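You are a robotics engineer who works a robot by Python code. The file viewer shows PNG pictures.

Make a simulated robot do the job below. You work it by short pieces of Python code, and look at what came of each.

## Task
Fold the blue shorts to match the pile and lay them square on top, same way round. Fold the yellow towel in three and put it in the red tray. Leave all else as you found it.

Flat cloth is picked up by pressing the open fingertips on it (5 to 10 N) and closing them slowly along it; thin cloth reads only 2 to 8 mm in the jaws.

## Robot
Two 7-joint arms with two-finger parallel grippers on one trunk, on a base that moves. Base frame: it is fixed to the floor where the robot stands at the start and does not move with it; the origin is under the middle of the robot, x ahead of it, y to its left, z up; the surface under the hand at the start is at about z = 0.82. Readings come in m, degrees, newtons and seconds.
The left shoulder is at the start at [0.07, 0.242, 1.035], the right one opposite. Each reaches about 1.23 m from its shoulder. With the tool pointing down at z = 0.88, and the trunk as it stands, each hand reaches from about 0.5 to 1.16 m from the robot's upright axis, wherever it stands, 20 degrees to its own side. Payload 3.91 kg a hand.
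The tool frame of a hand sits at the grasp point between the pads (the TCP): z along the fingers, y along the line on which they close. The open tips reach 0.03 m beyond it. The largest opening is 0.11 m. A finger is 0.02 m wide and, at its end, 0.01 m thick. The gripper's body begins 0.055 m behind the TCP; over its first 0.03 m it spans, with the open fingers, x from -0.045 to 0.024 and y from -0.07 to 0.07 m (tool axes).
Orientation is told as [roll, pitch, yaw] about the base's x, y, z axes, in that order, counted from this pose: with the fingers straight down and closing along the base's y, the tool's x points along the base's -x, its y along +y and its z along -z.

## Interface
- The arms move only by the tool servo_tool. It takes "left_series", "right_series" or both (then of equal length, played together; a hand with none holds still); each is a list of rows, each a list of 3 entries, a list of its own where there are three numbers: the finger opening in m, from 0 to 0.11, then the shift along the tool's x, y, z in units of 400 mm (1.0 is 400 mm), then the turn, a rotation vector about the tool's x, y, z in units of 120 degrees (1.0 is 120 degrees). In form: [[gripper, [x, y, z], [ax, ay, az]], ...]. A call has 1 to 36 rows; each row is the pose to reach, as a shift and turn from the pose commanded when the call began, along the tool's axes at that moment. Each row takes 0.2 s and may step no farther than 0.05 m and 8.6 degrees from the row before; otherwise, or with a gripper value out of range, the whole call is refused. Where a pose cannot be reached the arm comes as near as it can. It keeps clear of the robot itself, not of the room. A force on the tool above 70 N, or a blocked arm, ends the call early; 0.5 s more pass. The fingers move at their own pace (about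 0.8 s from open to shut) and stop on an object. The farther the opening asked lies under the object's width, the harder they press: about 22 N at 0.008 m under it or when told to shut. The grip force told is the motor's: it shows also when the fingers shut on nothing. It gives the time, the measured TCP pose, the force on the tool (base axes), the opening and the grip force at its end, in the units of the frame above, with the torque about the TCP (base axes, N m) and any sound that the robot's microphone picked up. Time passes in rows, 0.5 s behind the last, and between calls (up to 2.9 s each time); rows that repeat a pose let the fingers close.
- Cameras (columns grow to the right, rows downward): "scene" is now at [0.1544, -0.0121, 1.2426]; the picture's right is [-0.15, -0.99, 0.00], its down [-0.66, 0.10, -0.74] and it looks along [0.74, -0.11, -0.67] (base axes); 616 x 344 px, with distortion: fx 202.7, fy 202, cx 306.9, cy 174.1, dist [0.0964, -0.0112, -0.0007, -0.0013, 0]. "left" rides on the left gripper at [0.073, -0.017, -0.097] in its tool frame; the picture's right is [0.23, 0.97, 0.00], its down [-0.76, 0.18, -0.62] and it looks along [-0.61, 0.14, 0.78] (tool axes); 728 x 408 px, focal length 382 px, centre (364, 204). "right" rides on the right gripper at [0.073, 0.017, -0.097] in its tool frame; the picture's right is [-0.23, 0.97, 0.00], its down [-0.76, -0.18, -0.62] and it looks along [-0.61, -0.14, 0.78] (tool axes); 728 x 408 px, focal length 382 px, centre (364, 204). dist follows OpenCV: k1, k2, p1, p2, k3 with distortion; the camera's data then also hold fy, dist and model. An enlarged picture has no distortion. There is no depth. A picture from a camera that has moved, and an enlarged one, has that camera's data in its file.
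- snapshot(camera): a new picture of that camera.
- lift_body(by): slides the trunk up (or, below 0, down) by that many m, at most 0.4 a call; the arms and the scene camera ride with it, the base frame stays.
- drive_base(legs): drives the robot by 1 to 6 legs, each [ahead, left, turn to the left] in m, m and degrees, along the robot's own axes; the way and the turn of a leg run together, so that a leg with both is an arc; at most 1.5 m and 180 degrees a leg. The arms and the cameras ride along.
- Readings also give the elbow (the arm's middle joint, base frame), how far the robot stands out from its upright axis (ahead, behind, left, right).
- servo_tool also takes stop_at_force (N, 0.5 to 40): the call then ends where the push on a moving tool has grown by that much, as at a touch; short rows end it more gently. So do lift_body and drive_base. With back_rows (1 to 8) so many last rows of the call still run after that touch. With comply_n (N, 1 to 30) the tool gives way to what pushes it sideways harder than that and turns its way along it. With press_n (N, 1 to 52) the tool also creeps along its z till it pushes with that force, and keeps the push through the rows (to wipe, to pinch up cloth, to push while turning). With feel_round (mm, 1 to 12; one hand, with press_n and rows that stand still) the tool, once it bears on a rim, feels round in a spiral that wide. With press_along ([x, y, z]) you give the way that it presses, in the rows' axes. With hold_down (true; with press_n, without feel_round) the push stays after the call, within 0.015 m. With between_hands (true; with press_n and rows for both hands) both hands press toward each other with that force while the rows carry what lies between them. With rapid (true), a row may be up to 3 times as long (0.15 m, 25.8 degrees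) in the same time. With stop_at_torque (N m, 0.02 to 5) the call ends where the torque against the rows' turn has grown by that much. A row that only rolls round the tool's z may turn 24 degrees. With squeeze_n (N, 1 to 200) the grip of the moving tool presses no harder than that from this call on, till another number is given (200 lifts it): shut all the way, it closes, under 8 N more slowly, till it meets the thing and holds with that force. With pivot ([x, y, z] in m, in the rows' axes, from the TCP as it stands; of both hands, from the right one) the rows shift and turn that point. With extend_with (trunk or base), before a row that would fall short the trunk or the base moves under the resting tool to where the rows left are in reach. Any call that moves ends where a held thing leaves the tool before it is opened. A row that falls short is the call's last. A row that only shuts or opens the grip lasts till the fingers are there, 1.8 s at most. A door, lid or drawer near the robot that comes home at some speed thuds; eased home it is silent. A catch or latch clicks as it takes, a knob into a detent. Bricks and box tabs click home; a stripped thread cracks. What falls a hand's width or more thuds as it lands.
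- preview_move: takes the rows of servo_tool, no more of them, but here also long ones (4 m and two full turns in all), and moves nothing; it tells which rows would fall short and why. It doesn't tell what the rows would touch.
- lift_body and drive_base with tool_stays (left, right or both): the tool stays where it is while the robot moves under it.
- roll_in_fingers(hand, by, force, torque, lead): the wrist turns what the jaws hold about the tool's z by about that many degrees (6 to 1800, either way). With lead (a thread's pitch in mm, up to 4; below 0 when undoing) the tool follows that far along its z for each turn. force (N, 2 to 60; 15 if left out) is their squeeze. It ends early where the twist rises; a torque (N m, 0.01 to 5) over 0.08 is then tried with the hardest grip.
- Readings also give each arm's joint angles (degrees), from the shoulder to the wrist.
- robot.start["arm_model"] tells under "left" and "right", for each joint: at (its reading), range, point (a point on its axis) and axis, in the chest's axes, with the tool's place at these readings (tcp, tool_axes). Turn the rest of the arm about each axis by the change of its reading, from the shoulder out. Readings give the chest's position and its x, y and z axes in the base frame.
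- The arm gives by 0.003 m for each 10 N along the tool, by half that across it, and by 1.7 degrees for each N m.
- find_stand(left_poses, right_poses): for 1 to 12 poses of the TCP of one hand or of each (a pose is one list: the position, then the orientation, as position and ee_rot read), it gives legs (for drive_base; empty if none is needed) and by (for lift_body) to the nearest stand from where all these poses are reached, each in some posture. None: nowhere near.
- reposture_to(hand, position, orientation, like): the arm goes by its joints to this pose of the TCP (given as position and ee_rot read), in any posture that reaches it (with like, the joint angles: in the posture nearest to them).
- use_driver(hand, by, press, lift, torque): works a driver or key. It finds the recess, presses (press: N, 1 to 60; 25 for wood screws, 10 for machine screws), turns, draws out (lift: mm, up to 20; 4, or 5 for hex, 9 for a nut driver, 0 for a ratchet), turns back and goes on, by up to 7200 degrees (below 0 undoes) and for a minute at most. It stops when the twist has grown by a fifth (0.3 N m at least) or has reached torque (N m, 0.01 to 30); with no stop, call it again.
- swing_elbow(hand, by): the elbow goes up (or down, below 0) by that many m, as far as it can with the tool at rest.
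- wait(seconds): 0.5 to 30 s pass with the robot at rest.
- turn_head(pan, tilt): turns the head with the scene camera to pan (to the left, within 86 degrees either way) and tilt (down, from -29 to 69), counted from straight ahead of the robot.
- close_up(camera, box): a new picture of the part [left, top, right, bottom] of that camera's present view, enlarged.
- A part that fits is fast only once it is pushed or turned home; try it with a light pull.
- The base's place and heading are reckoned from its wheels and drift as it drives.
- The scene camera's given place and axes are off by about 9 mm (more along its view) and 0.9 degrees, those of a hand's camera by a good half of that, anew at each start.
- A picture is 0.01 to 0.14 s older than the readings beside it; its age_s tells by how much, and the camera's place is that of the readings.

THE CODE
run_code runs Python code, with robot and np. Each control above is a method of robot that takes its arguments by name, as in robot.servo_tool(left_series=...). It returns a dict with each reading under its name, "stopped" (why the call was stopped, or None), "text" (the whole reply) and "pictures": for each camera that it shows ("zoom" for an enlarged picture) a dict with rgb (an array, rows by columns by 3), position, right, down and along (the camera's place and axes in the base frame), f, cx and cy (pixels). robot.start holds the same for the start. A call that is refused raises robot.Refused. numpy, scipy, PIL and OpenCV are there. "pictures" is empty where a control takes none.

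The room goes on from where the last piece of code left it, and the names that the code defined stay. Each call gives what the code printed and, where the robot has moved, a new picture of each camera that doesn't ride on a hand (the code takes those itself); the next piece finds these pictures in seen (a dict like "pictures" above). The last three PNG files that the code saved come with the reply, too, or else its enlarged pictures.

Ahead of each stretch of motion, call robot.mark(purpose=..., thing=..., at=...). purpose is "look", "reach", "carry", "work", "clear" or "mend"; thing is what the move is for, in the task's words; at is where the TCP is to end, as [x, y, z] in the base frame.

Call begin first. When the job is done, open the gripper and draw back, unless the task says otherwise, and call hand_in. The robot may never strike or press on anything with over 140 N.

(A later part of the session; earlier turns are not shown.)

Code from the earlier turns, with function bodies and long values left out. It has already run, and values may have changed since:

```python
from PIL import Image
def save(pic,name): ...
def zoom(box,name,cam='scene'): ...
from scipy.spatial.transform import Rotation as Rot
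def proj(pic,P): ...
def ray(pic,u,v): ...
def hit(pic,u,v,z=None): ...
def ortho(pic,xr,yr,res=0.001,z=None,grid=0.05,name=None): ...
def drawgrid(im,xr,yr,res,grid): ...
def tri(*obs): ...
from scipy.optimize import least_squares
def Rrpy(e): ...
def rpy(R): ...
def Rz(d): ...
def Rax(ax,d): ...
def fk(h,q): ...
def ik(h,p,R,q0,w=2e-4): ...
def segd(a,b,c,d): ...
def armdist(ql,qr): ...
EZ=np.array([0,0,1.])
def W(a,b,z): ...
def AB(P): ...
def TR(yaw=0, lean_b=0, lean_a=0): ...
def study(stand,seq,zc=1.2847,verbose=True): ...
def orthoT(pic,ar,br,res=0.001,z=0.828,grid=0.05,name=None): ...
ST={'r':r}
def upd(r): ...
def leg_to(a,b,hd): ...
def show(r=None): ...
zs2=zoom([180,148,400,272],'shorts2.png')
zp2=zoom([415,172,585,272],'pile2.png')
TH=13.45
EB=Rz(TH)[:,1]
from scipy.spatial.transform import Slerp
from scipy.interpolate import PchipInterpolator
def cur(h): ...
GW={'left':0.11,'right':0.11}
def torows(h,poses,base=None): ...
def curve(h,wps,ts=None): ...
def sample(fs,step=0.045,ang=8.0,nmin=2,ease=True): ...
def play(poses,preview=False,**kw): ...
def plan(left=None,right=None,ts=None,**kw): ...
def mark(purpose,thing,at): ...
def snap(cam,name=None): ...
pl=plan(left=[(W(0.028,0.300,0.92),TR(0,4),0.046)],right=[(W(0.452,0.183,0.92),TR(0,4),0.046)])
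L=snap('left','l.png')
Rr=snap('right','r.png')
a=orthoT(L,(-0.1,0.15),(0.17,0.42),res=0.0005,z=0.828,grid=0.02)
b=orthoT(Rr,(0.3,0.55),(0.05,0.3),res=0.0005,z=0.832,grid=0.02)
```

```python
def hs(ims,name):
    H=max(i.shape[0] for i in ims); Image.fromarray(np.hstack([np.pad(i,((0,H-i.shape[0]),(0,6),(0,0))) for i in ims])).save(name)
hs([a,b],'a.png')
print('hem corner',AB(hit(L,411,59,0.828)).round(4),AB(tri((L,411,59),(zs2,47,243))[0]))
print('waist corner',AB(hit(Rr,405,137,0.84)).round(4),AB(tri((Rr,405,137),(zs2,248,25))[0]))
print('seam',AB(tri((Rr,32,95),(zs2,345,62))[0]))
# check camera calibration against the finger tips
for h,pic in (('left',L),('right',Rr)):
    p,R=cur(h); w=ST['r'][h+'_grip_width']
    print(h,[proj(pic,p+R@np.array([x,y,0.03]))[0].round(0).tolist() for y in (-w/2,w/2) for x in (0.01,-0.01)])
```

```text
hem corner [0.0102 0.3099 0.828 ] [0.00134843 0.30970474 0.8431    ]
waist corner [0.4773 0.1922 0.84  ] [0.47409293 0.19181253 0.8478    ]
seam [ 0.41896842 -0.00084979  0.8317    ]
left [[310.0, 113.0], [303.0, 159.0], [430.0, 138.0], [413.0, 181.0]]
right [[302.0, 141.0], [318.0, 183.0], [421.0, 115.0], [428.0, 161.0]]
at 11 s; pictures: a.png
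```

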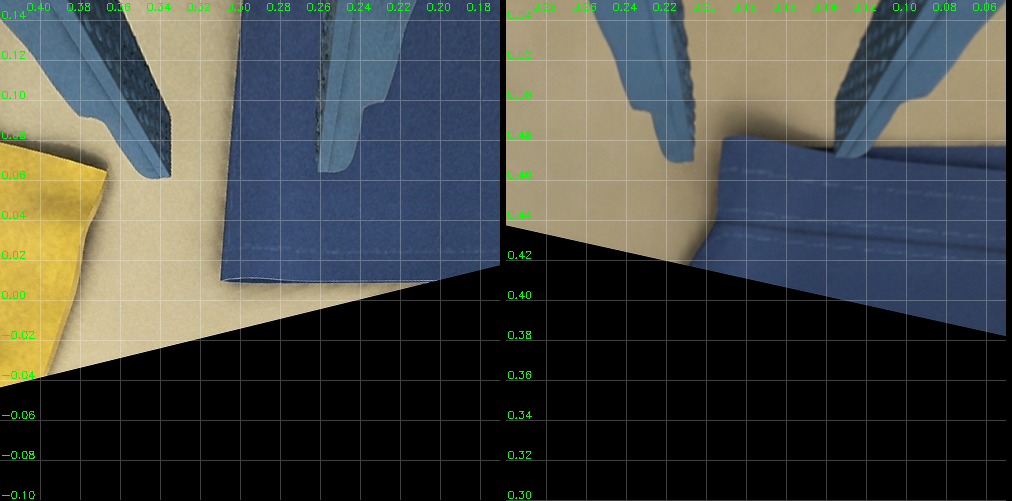

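```python
def camtool(pic,p,R): return R.T@(pic['position']-p), R.T@np.stack([pic['right'],pic['down'],pic['along']],1)
CT={'left':camtool(L,*cur('left')),'right':camtool(Rr,*cur('right'))}
print(CT['left'][0],CT['right'][0])
obs={'left':[(0.11,-1,1,206,113),(0.11,-1,-1,206,162),(0.11,1,1,506,177),(0.11,1,-1,487,215),(0.0451,-1,1,299,131),(0.0451,1,1,427,159),(0.0451,1,-1,411,204)],
     'right':[(0.11,-1,1,220,157),(0.11,-1,-1,241,195),(0.11,1,1,527,91),(0.11,1,-1,524,138),(0.0451,-1,1,301,140),(0.0451,-1,-1,317,180),(0.0451,1,1,431,112),(0.0451,1,-1,433,158)]}
def res(x):
    out=[]
    for k,h in enumerate(('left','right')):
        t,Rc=CT[h]; t=t+x[6*k:6*k+3]; Rc=Rot.from_rotvec(x[6*k+3:6*k+6]).as_matrix()@Rc
        for w,s,sx,u,v in obs[h]:
            P=np.array([sx*(0.01+x[13]),s*(w/2+x[12]),0.03+x[14]]); c=Rc.T@(P-t)
            out+= [(382*c[0]/c[2]+364-u)/1.5,(382*c[1]/c[2]+204-v)/1.5]
        out+=list(x[6*k:6*k+3]/0.0035)+list(x[6*k+3:6*k+6]/0.006)
    out+=[x[12]/0.002,x[13]/0.001,x[14]/0.001]
    return np.array(out)
s=least_squares(res,np.zeros(15)); print(s.x.round(4),np.abs(s.fun).max())
CAL={'left':s.x[:6],'right':s.x[6:12]}
def fixcam(pic,h,pose=None):
    p,R=pose or cur(h); q=dict(pic); x=CAL[h]
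    q['position']=pic['position']+R@x[:3]; D=R@Rot.from_rotvec(x[3:]).as_matrix()@R.T
    for k in ('right','down','along'): q[k]=D@pic[k]
    return q
def snap(cam,name=None):
    p=robot.snapshot(camera=cam)['pictures'][cam]
    if name: save(p,name)
    return fixcam(p,cam) if cam!='scene' else p
Lc=fixcam(L,'left'); Rc_=fixcam(Rr,'right')
print('hem corner',AB(hit(Lc,411,59,0.828)).round(4),AB(tri((Lc,411,59),(zs2,47,243))[0]), 'edge',AB(hit(Lc,390,115,0.828)).round(4))
print('waist corner',AB(hit(Rc_,405,137,0.84)).round(4),AB(tri((Rc_,405,137),(zs2,248,25))[0]),'edge',AB(hit(Rc_,400,62,0.835)).round(4))
print('seam',AB(tri((Rc_,32,95),(zs2,345,62))[0]))
```

```text
[ 0.07254946 -0.01719718 -0.09738261] [ 0.07396731  0.01648013 -0.09744656]
[ 0.0049  0.0011  0.005   0.0029  0.0052 -0.0038 -0.0021 -0.0018  0.002
 -0.0001 -0.0021  0.0013  0.0013 -0.0003 -0.0006] 2.4106069157135344
hem corner [0.0027 0.3097 0.828 ] [-0.00389719  0.30797748  0.8467    ] edge [0.0326 0.3077 0.828 ]
waist corner [0.4788 0.1903 0.84  ] [0.4741521  0.19077017 0.8487    ] edge [0.4425 0.1941 0.835 ]
seam [ 0.42049706 -0.00090692  0.831     ]
at 11 s; pictures: none, as the robot has not moved
```

```python
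mark('reach','blue shorts',W(0.025,0.291,0.852))
play(plan(left=[(W(0.025,0.291,0.864),TR(0,4),0.046)],right=[(W(0.455,0.176,0.864),TR(0,4),0.046)]))
def still(hs_,n,g=None): return {h:[(*cur(h),GW[h] if g is None else g)]*n for h in hs_}
play(still(('left','right'),6),press_n=6)
L=snap('left','l.png'); Rr=snap('right','r.png')
```

```text
t 12.5 stopped None base [-0.489 -0.169] 17.8 chest z 1.285
left abz [0.0244 0.2913 0.8638] rpy [-4.0, 0.1, 13.4] F [0.1, 0.1, 0.0] M [-0.02, 0.01, 0.0] w 0.0451 gf 0.0 q [  82.   60. -107.  118.   77.  -68.   43.] elb [-0.35  0.6   1.23]
right abz [0.4549 0.1759 0.8642] rpy [-3.9, 0.0, 13.4] F [0.2, 0.0, -0.1] M [-0.01, 0.02, -0.01] w 0.0451 gf 0.1 q [ 79.   3. -98.  42.  86. -79.  58.] elb [ 0.16 -0.21  1.18]
left joints allow a turn about the tool's z of: [210.0, -130.0]
right joints allow a turn about the tool's z of: [110.0, -220.0]
t 14.2 stopped None base [-0.489 -0.169] 17.8 chest z 1.285
left abz [0.0242 0.2904 0.8521] rpy [-4.0, 0.0, 13.4] F [0.2, 0.1, 1.4] M [-0.02, 0.01, 0.0] w 0.0451 gf 0.0 q [  81.   59. -108.  118.   76.  -67.   44.] elb [-0.34  0.6   1.23]
right abz [0.4545 0.1752 0.8524] rpy [-3.8, 0.0, 13.4] F [-0.2, 0.7, 3.6] M [-0.02, 0.09, 0.0] w 0.045 gf 0.0 q [ 79.   2. -98.  41.  86. -79.  58.] elb [ 0.15 -0.21  1.17]
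left joints allow a turn about the tool's z of: [210.0, -130.0]
right joints allow a turn about the tool's z of: [110.0, -220.0]
at 14 s; pictures: scene, l.png, r.png
```

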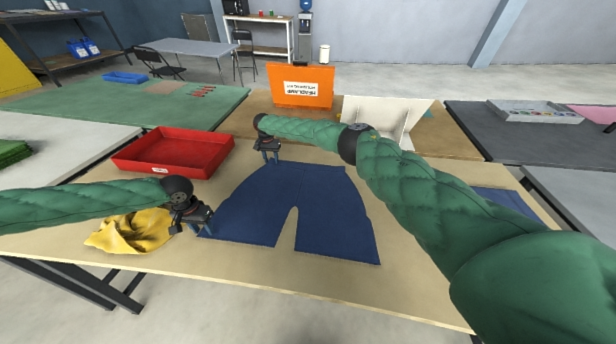

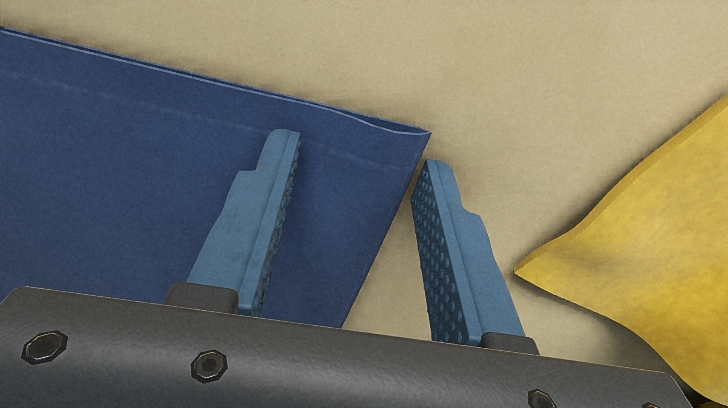

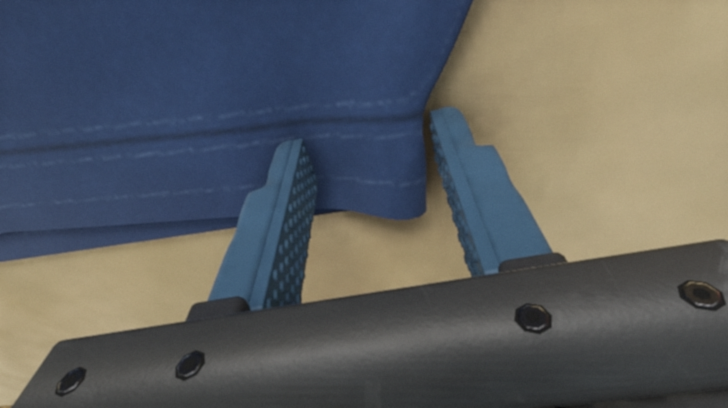

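```python
def pinch_rows(h,shift,pre=3,step=0.005,dz=-0.0015,post=3):
    p,R=cur(h); w=GW[h]; n=int(np.ceil(w/step)); out=[(p,R,w)]*pre
    for i in range(1,n+1): out.append((p+(shift+dz*EZ)*i/n,R,w*(1-i/n)))
    return out+[out[-1]]*post
mark('work','blue shorts',W(0.025,0.271,0.85))
play({h:pinch_rows(h,-0.019*EB) for h in ('left','right')},press_n=6)
L=snap('left','l.png'); Rr=snap('right','r.png')
```

```text
t 17.6 stopped None base [-0.489 -0.169] 17.8 chest z 1.285
left abz [0.0243 0.2714 0.8518] rpy [-4.4, 0.0, 13.3] F [0.4, 1.9, 5.5] M [-0.09, -0.02, 0.03] w 0.007 gf 11.6 q [  81.   58. -107.  118.   76.  -68.   45.] elb [-0.33  0.59  1.22]
right abz [0.4543 0.1573 0.8531] rpy [-4.3, 0.2, 13.6] F [-1.3, 1.0, 5.2] M [-0.04, -0.02, 0.0] w 0.009 gf 21.9 q [ 79.   5. -97.  44.  86. -79.  59.] elb [ 0.16 -0.23  1.17]
left joints allow a turn about the tool's z of: [220.0, -130.0]
right joints allow a turn about the tool's z of: [110.0, -220.0]
at 18 s; pictures: scene, l.png, r.png
```

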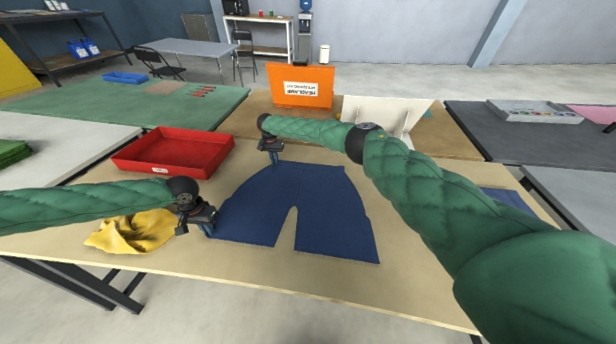

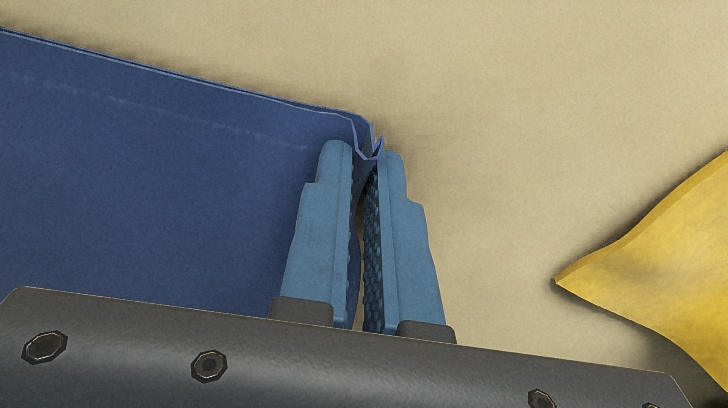

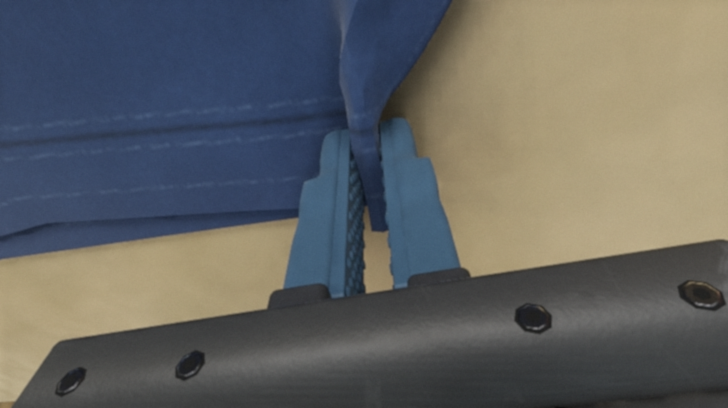

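```python
def tip2tcp(tip,R): return tip-0.03*R[:,2]
BC=-0.004
def arc(a,r0,r1,hgt,th0,th1,zend=0.842):
    def f(t):
        th=th0+(th1-th0)*t; s=np.radians(th); u=th/180
        lean=4-46*np.clip((th-55)/110,0,1)
        R=TR(0,lean); rad=r0+(r1-r0)*u
        return tip2tcp(W(a,BC+rad*np.cos(s),0.822+(zend-0.822)*u+hgt*np.sin(s)),R),R,0.0
    return f
fs={'left':arc(0.025,0.273,0.262,0.232,0,166),'right':arc(0.455,0.159,0.148,0.128,0,166)}
pl=sample(fs,step=0.034); print(len(pl['left']))
play(pl,preview=True);
```

```text
24
every row is in reach
at 18 s; pictures: scene
```

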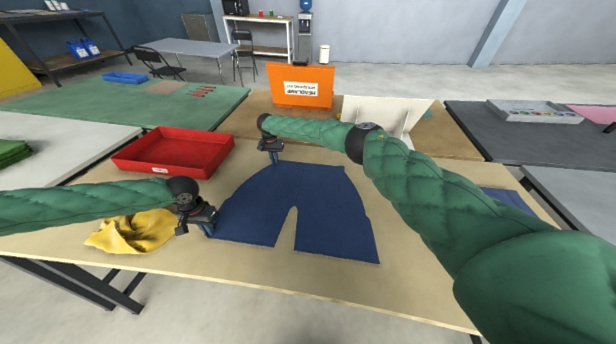

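```python
def simarms(pl,verbose=True):
    r=ST['r']; C=np.array(r['chest position']); A=np.array(r['chest axes']).T
    q={h:np.array(r[h+'_joint angles'],float) for h in ('left','right')}; out=[]
    for i in range(len(next(iter(pl.values())))):
        e=0
        for h in pl:
            p,R,g=pl[h][i]; q[h],eh=ik(h,A.T@(p-C),A.T@R,q[h]); e=max(e,eh)
        out.append((e,armdist(q['left'],q['right'])))
    out=np.array(out); print('err',out[:,0].max().round(4),'dist',out[:,1].round(2),q['left'].round(),q['right'].round()); return out
o=simarms(pl)
if o[:,1].min()>0.16:
    mark('work','blue shorts',pl['left'][-1][0])
    play(pl)
    L=snap('left','l.png'); Rr=snap('right','r.png')
```

```text
err 0.0 dist [0.41 0.41 0.41 0.41 0.41 0.4  0.4  0.39 0.39 0.39 0.38 0.37 0.37 0.36
 0.33 0.3  0.28 0.25 0.23 0.22 0.2  0.2  0.2  0.2 ] [  91.  -18. -115.   97.   93. -106.   97.] [ 64.  49. -76.  80. 109. -52.  34.]
t 23.7 stopped None base [-0.489 -0.169] 17.8 chest z 1.2854
left abz [ 0.0265 -0.2794  0.9131] rpy [42.2, 0.2, 13.6] F [-0.8, 0.8, -1.0] M [-0.01, -0.12, -0.1] w 0.006 gf 9.0 q [  93.  -19. -117.   98.   95. -103.   98.] elb [0.05 0.04 1.3 ]
right abz [ 0.4539 -0.1713  0.8917] rpy [42.3, 0.0, 13.2] F [-2.0, -0.2, -0.3] M [0.0, -0.18, -0.14] w 0.0086 gf 21.9 q [ 64.  50. -77.  83. 108. -51.  36.] elb [ 0.1  -0.65  1.13]
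left joints allow a turn about the tool's z of: [260.0, -70.0]
right joints allow a turn about the tool's z of: [160.0, -200.0]
at 24 s; pictures: scene, l.png, r.png
```

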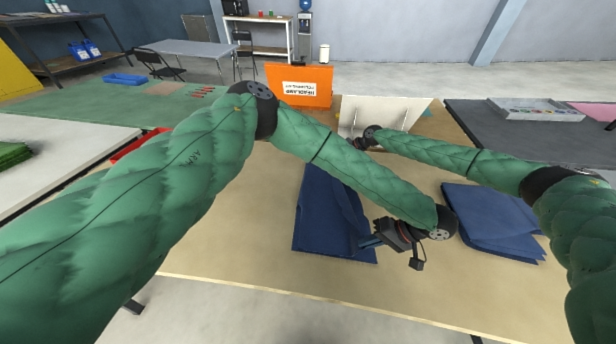

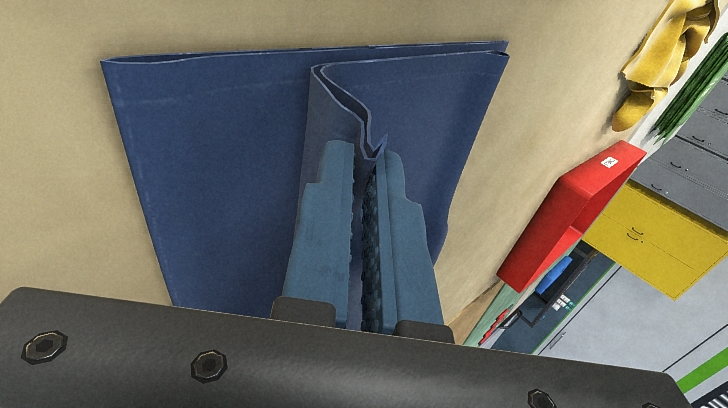

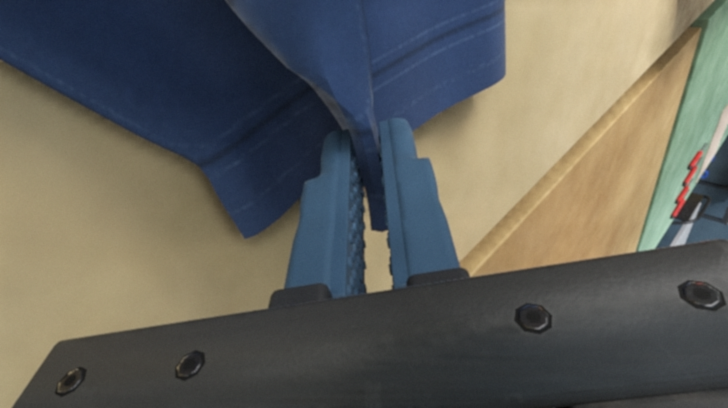

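```python
z3=zoom([270,150,410,272],'s3.png')
hs([orthoT(z3,(-0.1,0.55),(-0.4,0.1),z=0.83), orthoT(L,(-0.1,0.2),(-0.4,0.1),z=0.83),orthoT(Rr,(0.3,0.55),(-0.3,0.1),z=0.83)],'a.png')
print('lower outer hem',AB(hit(L,101,61,0.828)).round(3),'lower inner',AB(hit(L,508,41,0.825)).round(3),'upper inner',AB(hit(L,509,55,0.83)).round(3))
print('lower waist corner',AB(hit(Rr,245,238,0.838)).round(3),'fold at waist',AB(hit(Rr,505,77,0.835)).round(3))
zl=zoom([270,30,470,190],'zl.png','left')
```

```text
lower outer hem [ 0.008 -0.324  0.828] lower inner [ 0.005 -0.048  0.825] upper inner [ 0.014 -0.046  0.83 ]
lower waist corner [ 0.478 -0.202  0.838] fold at waist [ 0.494 -0.006  0.835]
at 24 s; pictures: s3.png, a.png, zl.png
```

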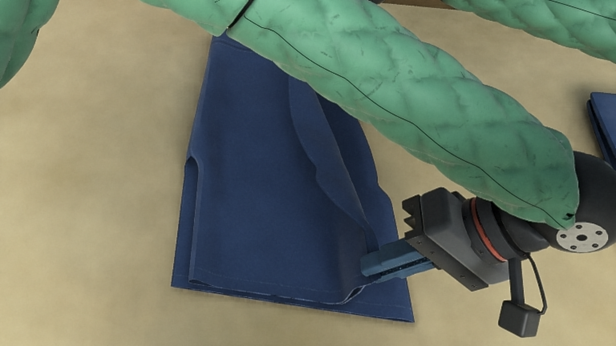

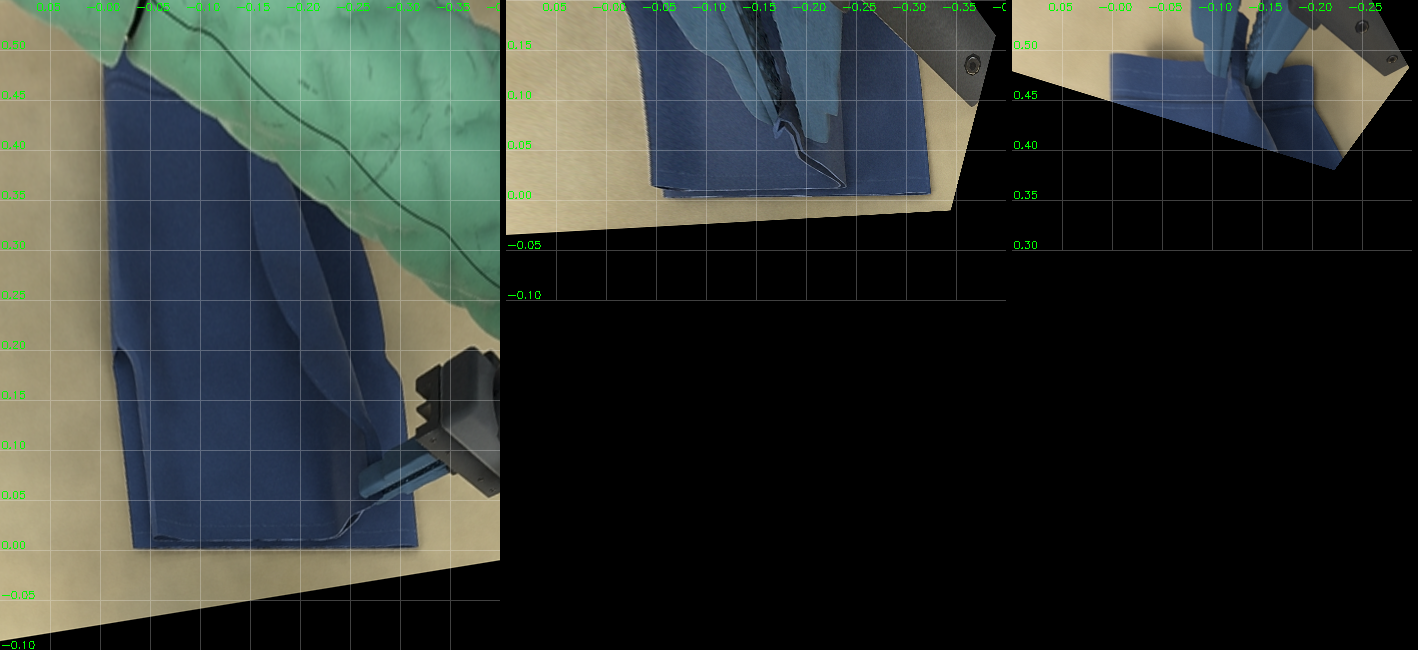

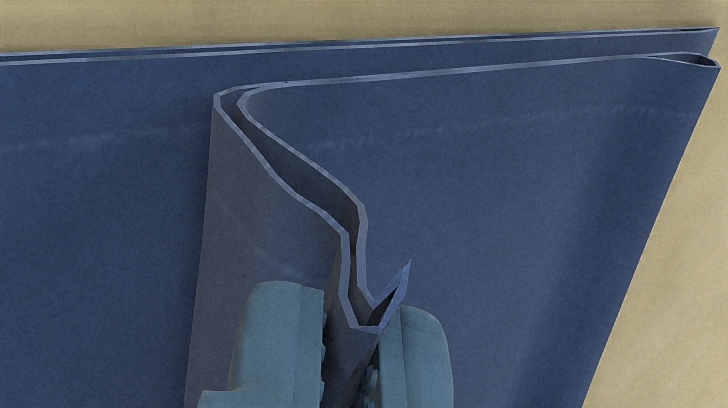

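```python
R=TR(0,-46)
pl=plan(left=[(tip2tcp(W(0.021,-0.280,0.843),R),R,0)],right=[(tip2tcp(W(0.451,-0.159,0.843),R),R,0)],step=0.02)
mark('work','blue shorts',pl['left'][-1][0])
play(pl)
L=snap('left','l.png'); Rr=snap('right','r.png'); z3=zoom([270,150,410,272],'s3.png')
```

```text
t 25.9 stopped None base [-0.489 -0.169] 17.8 chest z 1.2878
left abz [ 0.0209 -0.3015  0.8638] rpy [46.2, -0.2, 13.7] F [-0.6, 0.9, -0.5] M [-0.03, -0.12, -0.12] w 0.006 gf 9.0 q [  87.  -22. -120.   92.   92. -107.   99.] elb [0.04 0.   1.24]
right abz [ 0.4514 -0.1804  0.8641] rpy [46.0, 0.0, 13.5] F [-1.5, -0.3, -0.7] M [0.08, -0.15, -0.14] w 0.0085 gf 22.3 q [ 60.  50. -74.  81. 112. -49.  29.] elb [ 0.09 -0.65  1.11]
left joints allow a turn about the tool's z of: [260.0, -70.0]
right joints allow a turn about the tool's z of: [170.0, -200.0]
at 27 s; pictures: scene, l.png, r.png, s3.png
```

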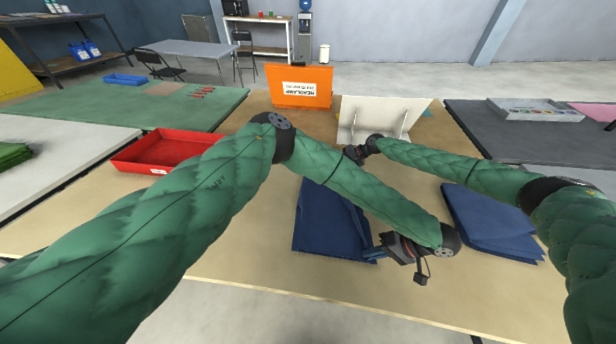

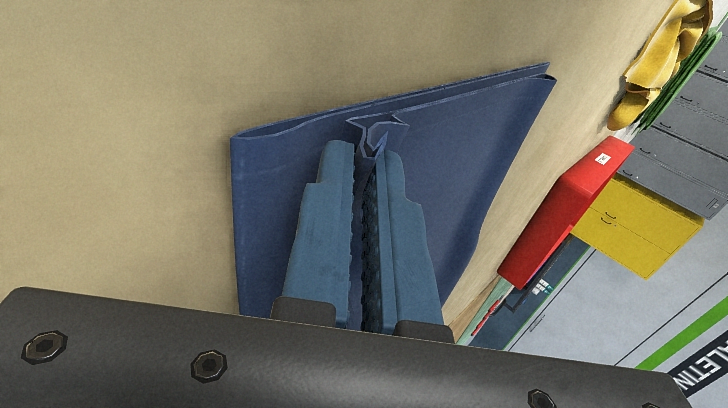

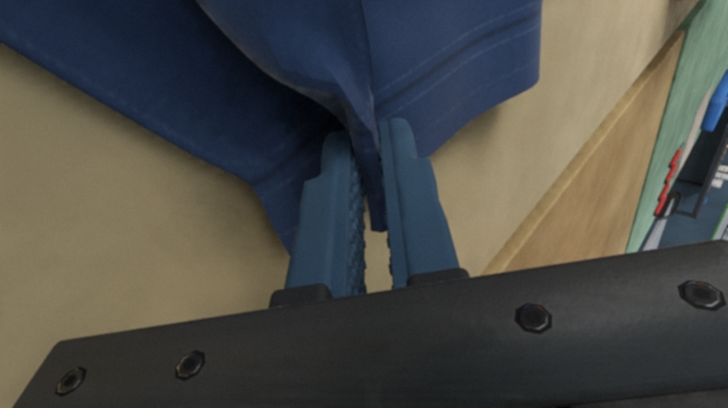

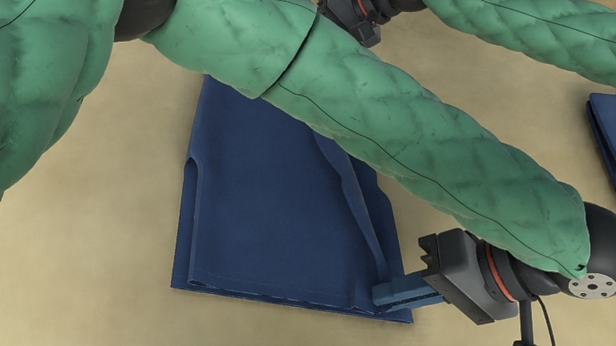

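```python
R=TR(0,-46)
pl={}
for h,a_,b_ in (('left',0.021,-0.283),('right',0.451,-0.160)):
    t0=W(a_,b_,0.843)
    pl[h]=[(tip2tcp(t0,R),R,0.012),(tip2tcp(t0+0.003*EZ,R),R,0.022),(tip2tcp(t0-0.004*EB+0.006*EZ,R),R,0.03),(tip2tcp(t0-0.015*EB+0.008*EZ,R),R,0.03),(tip2tcp(t0-0.035*EB+0.012*EZ,R),R,0.03),(tip2tcp(t0-0.055*EB+0.025*EZ,R),R,0.03),(tip2tcp(t0-0.06*EB+0.05*EZ,R),R,0.03)]
mark('clear','blue shorts',pl['left'][-1][0])
simarms(pl); play(pl,preview=True);
```

```text
err 0.0325 dist [0.21 0.21 0.21 0.21 0.21 0.2  0.2 ] [  83.  -21. -111.   91.   88. -113.   97.] [ 61.  55. -73.  83. 114. -53.  28.]
left hand would fall short: row 5, 6, 7 (row 5: the arm would meet the robot's body; short by 0.006 m and 0.0 degrees; no clear posture reaches the last pose from here; it does with the base -0.071 m ahead and -0.071 to the left; it does with the tool turned by [-15.0, -3.0, 0.0] degrees about the base axes; with extend_with the robot looks for a place from which the rows are in reach)
at 27 s; pictures: scene
```

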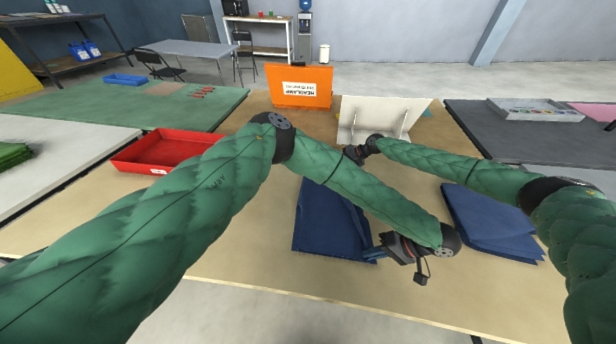

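```python
pl={}
for h,a_,b_ in (('left',0.021,-0.283),('right',0.451,-0.160)):
    t0=W(a_,b_,0.843); o=[]
    for db,dz,ln,g in ((0,0,-46,0.012),(0,0.003,-45,0.022),(-0.004,0.006,-43,0.03),(-0.015,0.008,-39,0.03),(-0.032,0.012,-33,0.03),(-0.048,0.025,-27,0.03),(-0.055,0.05,-20,0.03),(-0.05,0.08,-13,0.035),(-0.035,0.105,-7,0.04)):
        R=TR(0,ln); o.append((tip2tcp(t0+db*EB+dz*EZ,R),R,g))
    pl[h]=o
# carry on towards the places above the cross fold
def chain(pl,tails,**kw):
    fs={}
    for h in pl:
        p0,R0,g0=pl[h][-1]; wps=tails[h]
        P=[p0]+[w[0] for w in wps]; Rs=[R0]+[w[1] for w in wps]; G=[g0]+[w[2] for w in wps]; ts=np.linspace(0,1,len(P))
        fs[h]=(lambda fp,sl,ts,G:(lambda t:(fp(t),sl(min(max(t,0),1)).as_matrix(),float(np.interp(t,ts,G)))))(PchipInterpolator(ts,np.array(P)),Slerp(ts,Rot.from_matrix(np.array(Rs))),ts,G)
    q=sample(fs,**kw); return {h:pl[h]+q[h] for h in pl}
pl2=chain(pl,{'left':[(W(0.17,0.04,1.0),TR(-90),0.05)],'right':[(W(0.24,-0.33,1.0),TR(90),0.05)]})
print(len(pl2['left'])); simarms(pl2); play(pl2,preview=True);
```

```text
22
err 0.0 dist [0.21 0.21 0.21 0.21 0.21 0.21 0.2  0.2  0.21 0.23 0.27 0.29 0.29 0.29
 0.28 0.27 0.28 0.29 0.31 0.34 0.36 0.38] [  90.   30. -101.  109.   87.  -79.  -29.] [ 83.  68. -93. 119.  83. -83. -21.]
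every row is in reach
at 27 s; pictures: scene
```

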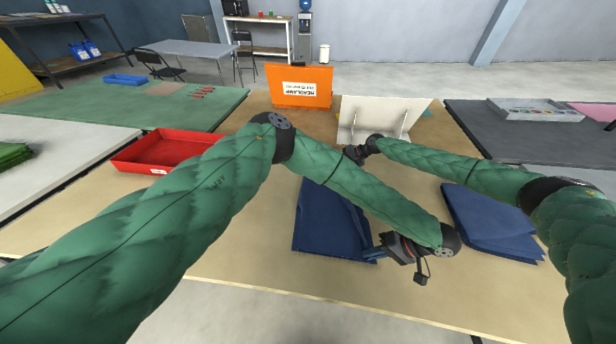

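```python
mark('clear','blue shorts',pl2['left'][-1][0])
play(pl2)
L=snap('left','l.png'); Rr=snap('right','r.png'); z3=zoom([250,145,430,275],'s3.png')
```

```text
t 31.5 stopped None base [-0.489 -0.169] 17.8 chest z 1.2878
left abz [0.1721 0.0398 0.9989] rpy [-0.3, 0.1, -76.7] F [0.0, -0.6, -0.2] M [0.07, 0.0, 0.0] w 0.0505 gf 0.1 q [  93.   29. -104.  109.   88.  -77.  -28.] elb [-0.1   0.45  1.31]
right abz [ 0.2392 -0.3302  0.9992] rpy [-0.2, 0.1, 103.5] F [-0.7, -0.1, -0.2] M [0.01, -0.09, -0.02] w 0.0495 gf 0.1 q [ 83.  69. -93. 120.  82. -83. -21.] elb [ 0.02 -0.78  1.26]
left joints allow a turn about the tool's z of: [140.0, -200.0]
right joints allow a turn about the tool's z of: [190.0, -150.0]
at 31 s; pictures: scene, l.png, r.png, s3.png
```

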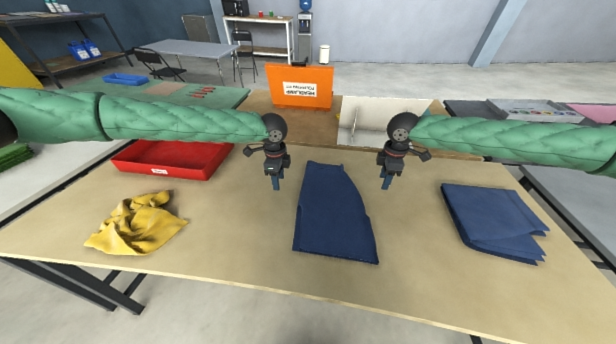

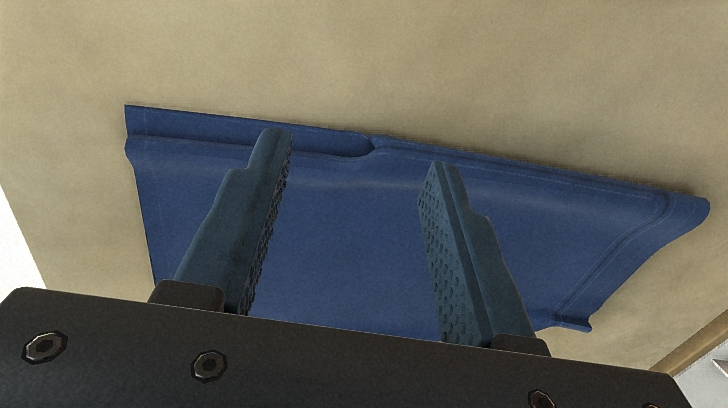

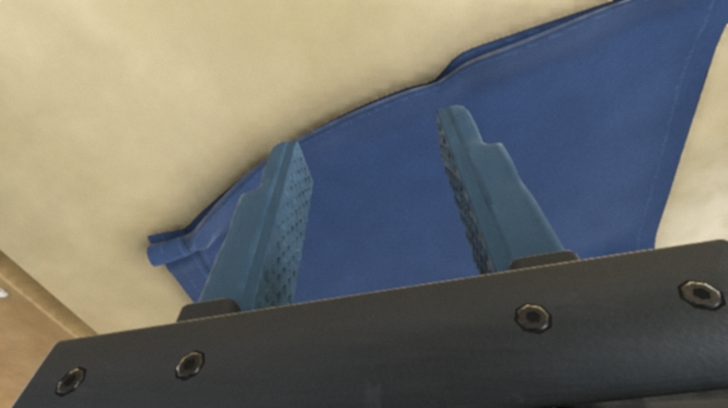

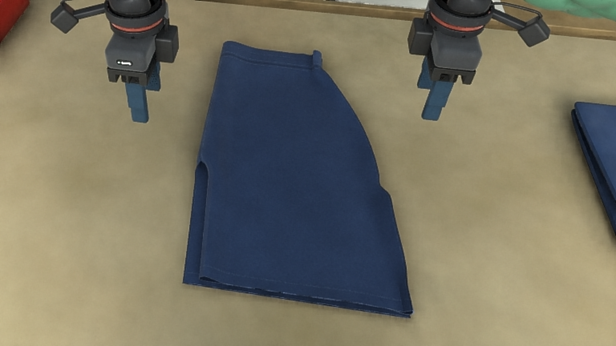

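```python
hs([orthoT(z3,(-0.08,0.55),(-0.38,0.08),z=0.833), orthoT(L,(-0.08,0.55),(-0.38,0.08),z=0.833),orthoT(Rr,(-0.08,0.55),(-0.38,0.08),z=0.833)],'a.png')
zr=zoom([120,170,300,310],'zr.png','right')
zl=zoom([500,150,728,350],'zl.png','left')
```

```text
at 31 s; pictures: a.png, zr.png, zl.png
```

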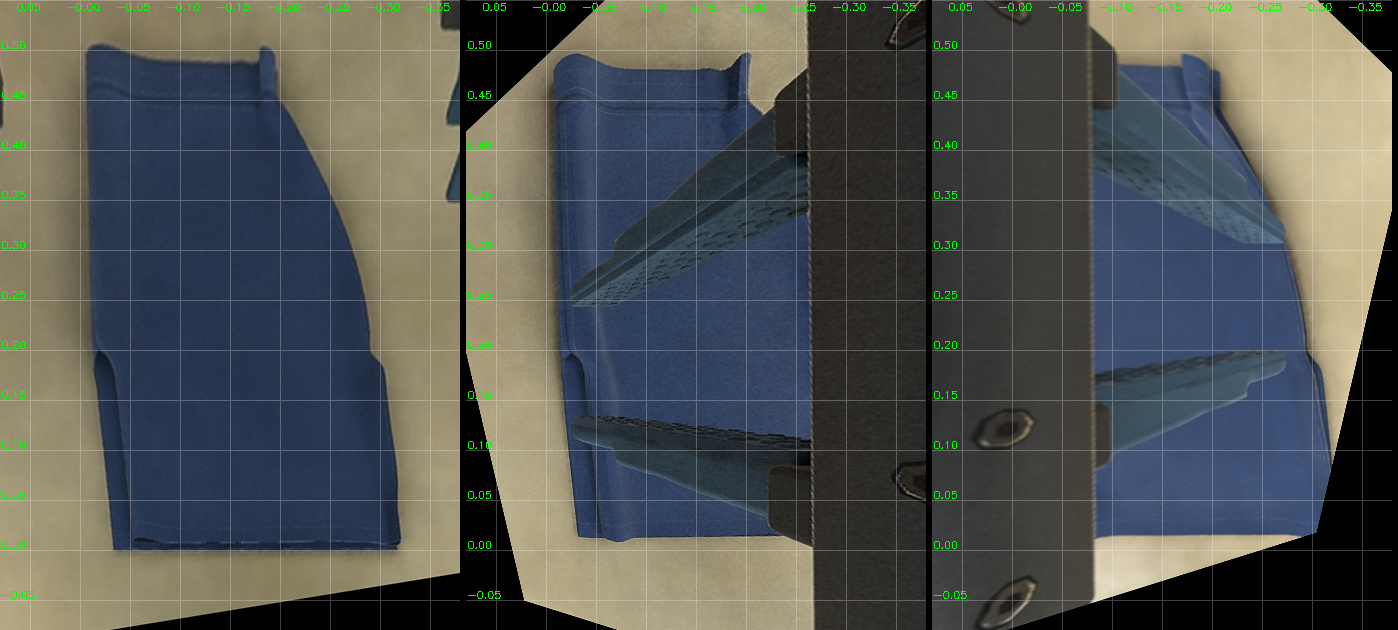

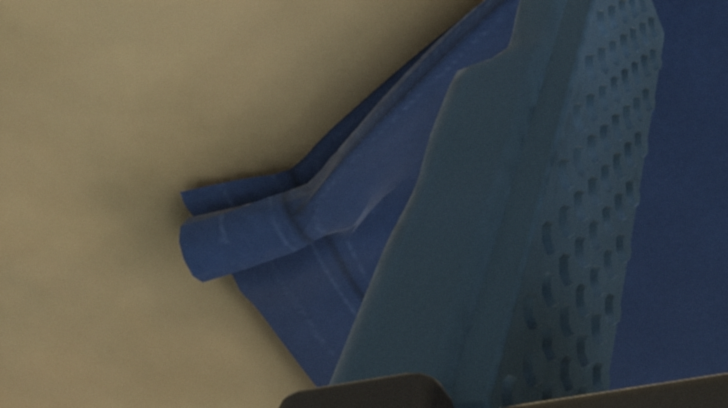

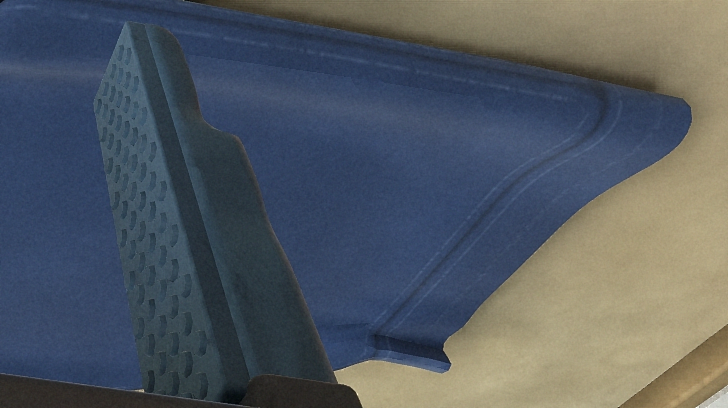

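```python
AF=0.211
mark('reach','blue shorts',W(AF,-0.055,0.856))
pl=plan(left=[(W(AF,-0.045,0.915),TR(-90),0.062),(W(AF,-0.055,0.866),TR(-90),0.062)],right=[(W(AF,-0.27,0.915),TR(90),0.062),(W(AF,-0.262,0.866),TR(90),0.062)],ts=[0,0.65,1])
simarms(pl); play(pl)
mark('work','blue shorts',W(AF,-0.055,0.856))
play({h:pinch_rows(h,0*EB,pre=9,dz=0) for h in ('left','right')},press_n=8)
L=snap('left','l.png'); Rr=snap('right','r.png'); z3=zoom([250,145,430,275],'s3.png')
```

```text
err 0.0 dist [0.35 0.3  0.25 0.22 0.21 0.21] [  84.   17. -108.   96.   82.  -71.  -26.] [ 74.  59. -98. 116.  73. -75. -13.]
t 33.1 stopped None base [-0.489 -0.169] 17.8 chest z 1.2851
left abz [ 0.2109 -0.0549  0.8664] rpy [0.2, -0.2, -76.8] F [-0.1, 0.5, -0.2] M [-0.08, -0.03, 0.0] w 0.0625 gf 0.2 q [  84.   17. -108.   98.   81.  -71.  -25.] elb [-0.03  0.36  1.22]
right abz [ 0.2111 -0.262   0.8657] rpy [0.1, 0.1, 103.4] F [-0.2, -0.2, 0.2] M [0.02, -0.03, 0.0] w 0.0625 gf 0.0 q [ 75.  60. -98. 118.  73. -75. -12.] elb [ 0.06 -0.72  1.2 ]
left joints allow a turn about the tool's z of: [140.0, -200.0]
right joints allow a turn about the tool's z of: [190.0, -160.0]
t 38.4 stopped None base [-0.489 -0.169] 17.8 chest z 1.2851
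left abz [ 0.2111 -0.0557  0.8542] rpy [0.2, -0.4, -76.7] F [-0.1, 0.3, 9.7] M [-0.04, 0.0, 0.03] w 0.0078 gf 11.5 q [  83.   17. -108.   97.   80.  -71.  -25.] elb [-0.03  0.36  1.21]
right abz [ 0.2116 -0.2613  0.8545] rpy [-0.1, -0.3, 103.5] F [-0.1, -0.4, 8.4] M [-0.02, 0.01, 0.0] w 0.0121 gf 22.2 q [ 74.  60. -98. 117.  72. -74. -12.] elb [ 0.07 -0.72  1.2 ]
left joints allow a turn about the tool's z of: [140.0, -200.0]
right joints allow a turn about the tool's z of: [190.0, -160.0]
at 39 s; pictures: scene, l.png, r.png, s3.png
```

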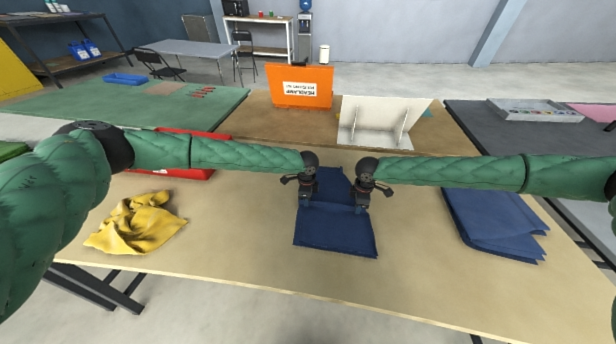

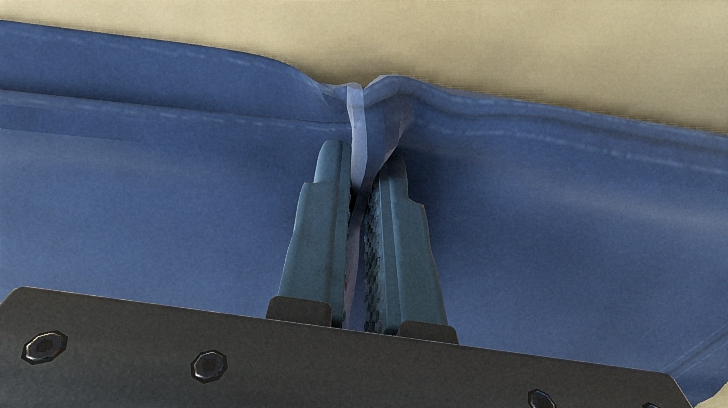

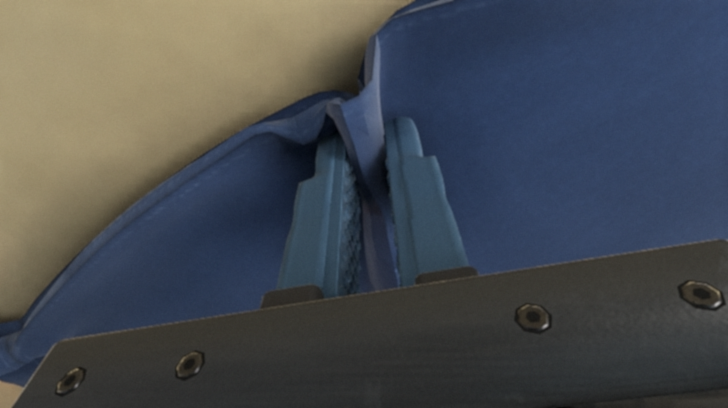

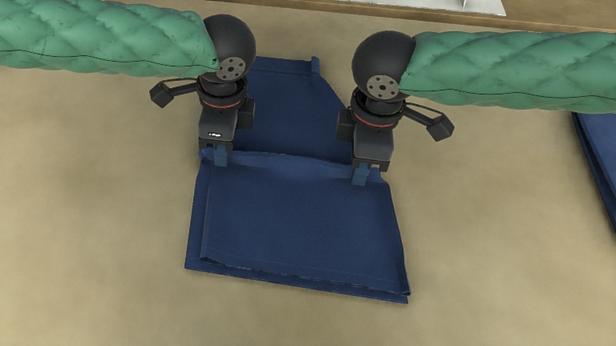

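```python
mark('carry','blue shorts',W(AF,-0.055,0.95))
play(plan(left=[(W(AF,-0.055,0.95),TR(-90),0)],right=[(W(AF,-0.262,0.95),TR(90),0)],step=0.025))
L=snap('left','l.png'); Rr=snap('right','r.png'); z3=zoom([250,145,430,275],'s3.png')
```

```text
t 40.7 stopped None base [-0.489 -0.169] 17.8 chest z 1.2848
left abz [ 0.2115 -0.0552  0.9458] rpy [-0.1, 0.1, -76.6] F [0.5, -1.3, -1.2] M [-0.02, 0.01, 0.02] w 0.0075 gf 11.2 q [  89.   18. -104.  100.   86.  -76.  -25.] elb [-0.04  0.37  1.27]
right abz [ 0.2105 -0.2619  0.9468] rpy [0.0, -0.1, 103.5] F [-0.1, 1.3, -0.9] M [0.04, 0.02, 0.0] w 0.0119 gf 21.0 q [ 80.  62. -95. 121.  78. -81. -12.] elb [ 0.06 -0.74  1.23]
left joints allow a turn about the tool's z of: [140.0, -200.0]
right joints allow a turn about the tool's z of: [180.0, -160.0]
at 41 s; pictures: scene, l.png, r.png, s3.png
```

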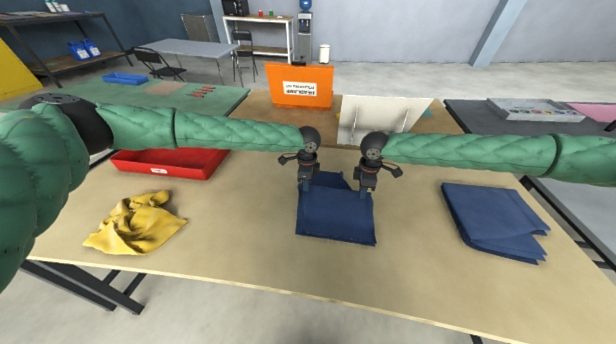

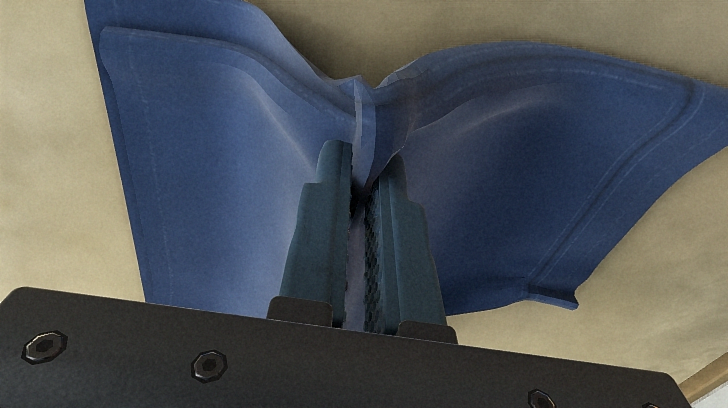

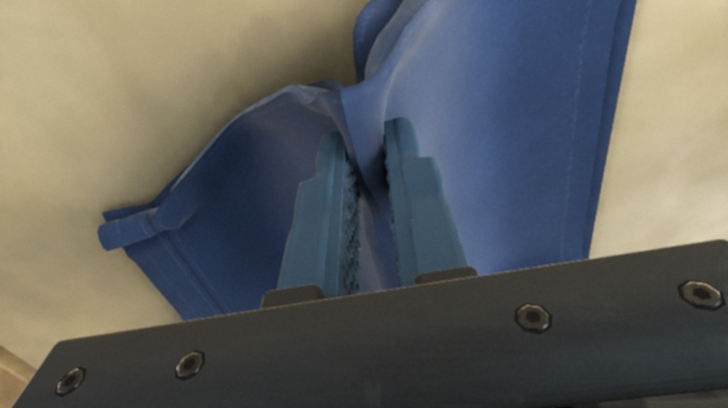

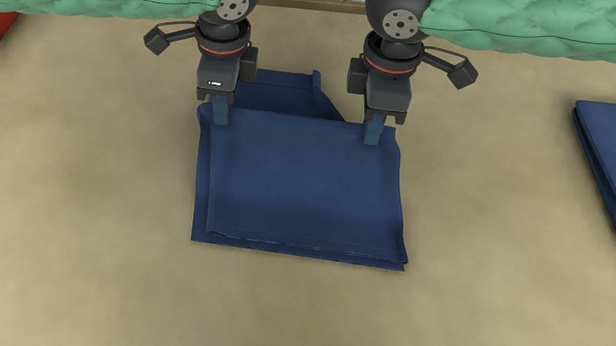

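```python
zp3=zoom([415,172,585,272],'pile3.png')
for n,uv in [('far-left',(145,38)),('far-right',(372,61)),('waist near',(471,192)),('near-left',(233,234)),('hem1',(458,274)),('hem2',(454,293))]:
    print(n,AB(hit(zp2,*uv,0.852)).round(3))
def study2(stand,seq,q0,zc=1.2847,verbose=False):
    a,b,hd=stand; P=W(a,b,zc); Rb=Rz(TH+hd); P=P+Rb@np.array([0.012,0,0])
    ql,qr=[np.array(x,float) for x in q0]; out=[]
    for (pl_,Rl),(pr,Rr_) in seq:
        ql,el=ik('left',Rb.T@(pl_-P),Rb.T@Rl,ql); qr,er=ik('right',Rb.T@(pr-P),Rb.T@Rr_,qr)
        out.append((el,er,armdist(ql,qr),ql[3],qr[3],ql[5],qr[5]))
        if verbose: print(np.round(out[-1][:3],3),ql.round(),qr.round())
    return np.array(out)
seq=[]
for t in np.linspace(0,1,6):
    ln=60*t; b_=-0.885+0.25*t; z_=1.13-0.256*t+0.025*np.sin(np.pi*t)
    seq.append(((tip2tcp(W(0.368,b_,z_),TR(-180,ln)),TR(-180,ln)),(tip2tcp(W(0.161,b_,z_),TR(0,ln)),TR(0,ln))))
seq.append(((tip2tcp(W(0.368,-0.58,0.89),TR(-180,55)),TR(-180,55)),(tip2tcp(W(0.161,-0.58,0.89),TR(0,55)),TR(0,55))))
q0=(np.array(ST['r']['left_joint angles'])+[0,0,0,0,0,0,-30],np.array(ST['r']['right_joint angles'])+[0,0,0,0,0,0,40])
for st in [(-0.49,-0.45,-30),(-0.49,-0.45,-20),(-0.49,-0.35,-30),(-0.49,-0.35,-40),(-0.49,-0.5,-10),(-0.49,-0.45,-40)]:
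    o=study2(st,seq,q0); print(st,o[:,:2].max(0).round(4),'dist',o[:,2].round(2),'elbow',o[:,3:5].min(0).round(),'wrist',o[:,5:].min(0).round())
study2((-0.49,-0.42,-30),seq,q0,verbose=True);
```

```text
far-left [ 0.409 -0.618  0.852]
far-right [ 0.412 -0.879  0.852]
waist near [ 0.223 -0.879  0.852]
near-left [ 0.131 -0.616  0.852]
hem1 [ 0.12  -0.809  0.852]
hem2 [ 0.099 -0.793  0.852]
(-0.49, -0.45, -30) [0. 0.] dist [0.2  0.2  0.2  0.2  0.19 0.18 0.18] elbow [67. 85.] wrist [ -90. -113.]
(-0.49, -0.45, -20) [0. 0.] dist [0.19 0.19 0.2  0.19 0.19 0.17 0.17] elbow [56. 91.] wrist [ -91. -113.]
(-0.49, -0.35, -30) [0. 0.] dist [0.19 0.2  0.2  0.2  0.2  0.19 0.19] elbow [48. 90.] wrist [ -91. -113.]
(-0.49, -0.35, -40) [0. 0.] dist [0.2  0.2  0.2  0.2  0.2  0.19 0.19] elbow [60. 84.] wrist [ -90. -113.]
(-0.49, -0.5, -10) [0. 0.] dist [0.18 0.19 0.19 0.19 0.18 0.16 0.16] elbow [53. 94.] wrist [ -91. -113.]
(-0.49, -0.45, -40) [0.     0.0276] dist [0.2  0.2  0.2  0.2  0.2  0.2  0.21] elbow [76. 82.] wrist [ -90. -113.]
[0.    0.    0.196] [  96.   16.  -95.   62.   97.  -90. -105.] [ 92.  33. -87.  97.  93. -94.  34.]
[0.  0.  0.2] [  92.   27.  -92.   76.   95.  -78. -102.] [ 93.  28. -93. 101.  84. -97.  43.]
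[0.  0.  0.2] [  87.   37.  -90.   86.   93.  -65. -103.] [  94.   20.  -98.  102.   77. -101.   51.]
[0.    0.    0.198] [  79.   46.  -87.   93.   93.  -51. -107.] [  92.   12. -105.  101.   72. -107.   58.]
[0.    0.    0.193] [  69.   53.  -83.   95.   98.  -37. -119.] [  89.    2. -112.   96.   67. -112.   64.]
[0.    0.    0.185] [  52.   56.  -71.   94.  114.  -29. -144.] [  89.  -11. -124.   87.   71. -113.   70.]
[0.    0.    0.183] [  54.   61.  -72.   97.  112.  -32. -140.] [  89.  -13. -120.   87.   73. -113.   71.]
at 41 s; pictures: pile3.png
```

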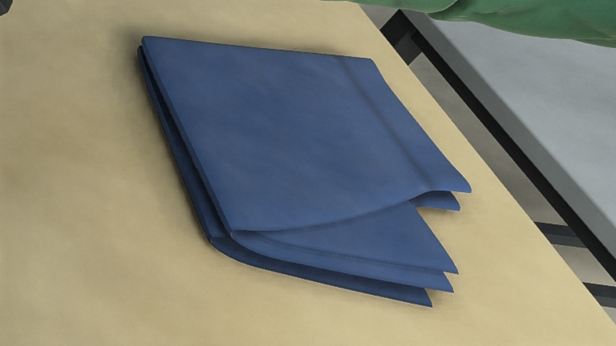

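```python
def basepose():
    x,y,h=ST['r']['robot x, y, heading']; return np.array([x,y,0.]),h
def predrive(p,R,stand):
    P1=W(stand[0],stand[1],0); h1=TH+stand[2]; P0,h0=basepose(); D=Rz(h0-h1)
    return P0+D@(p-P1),D@R
stand=(-0.49,-0.44,-24)
tl=predrive(W(0.363,-0.86,1.19),TR(-180),stand); tr=predrive(W(0.156,-0.86,1.19),TR(0),stand)
print(AB(tl[0]),AB(tr[0]),rpy(tl[1]),rpy(tr[1]))
def pair_path(m0,m1,dyaw,zfun,sfun):
    # rigid move of both hands about their middle
    c={h:cur(h) for h in ('left','right')}; g=dict(GW)
    def mk(h):
        def f(t):
            s=sfun(t); D=Rz(dyaw*s); m=m0+(m1-m0)*s; m=np.array([m[0],m[1],m0[2]+(m1[2]-m0[2])*zfun(t)])
            return m+D@(c[h][0]-m0),D@c[h][1],g[h]
        return f
    return {h:mk(h) for h in c}
sm=lambda t:(lambda u:u*u*(3-2*u))(np.clip(t,0,1))
m0=(cur('left')[0]+cur('right')[0])/2; m1=(tl[0]+tr[0])/2
dy=rpy(tr[1])[2]-rpy(cur('right')[1])[2]; print(dy)
fs=pair_path(m0,m1,dy,lambda t:1-(1-t)**2,lambda t:sm((t-0.15)/0.85))
pl=sample(fs,step=0.03,ang=6); print(len(pl['left'])); simarms(pl); play(pl,preview=True); print(leg_to(*stand))
```

```text
[0.42697331 0.08549709 1.19      ] [ 0.27253943 -0.05234042  1.19      ] [   0.     0.  -124.8] [ 0.   0.  55.2]
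-48.30000000000002
15
err 0.0 dist [0.21 0.21 0.21 0.21 0.21 0.21 0.21 0.21 0.21 0.21 0.21 0.21 0.2  0.2
 0.19] [  98.   13.  -94.   64.   98.  -92. -106.] [ 95.  38. -87. 103.  95. -96.  41.]
every row is in reach
[0.014161457480847184, -0.2765695513904646, -41.75]
at 41 s; pictures: scene
```

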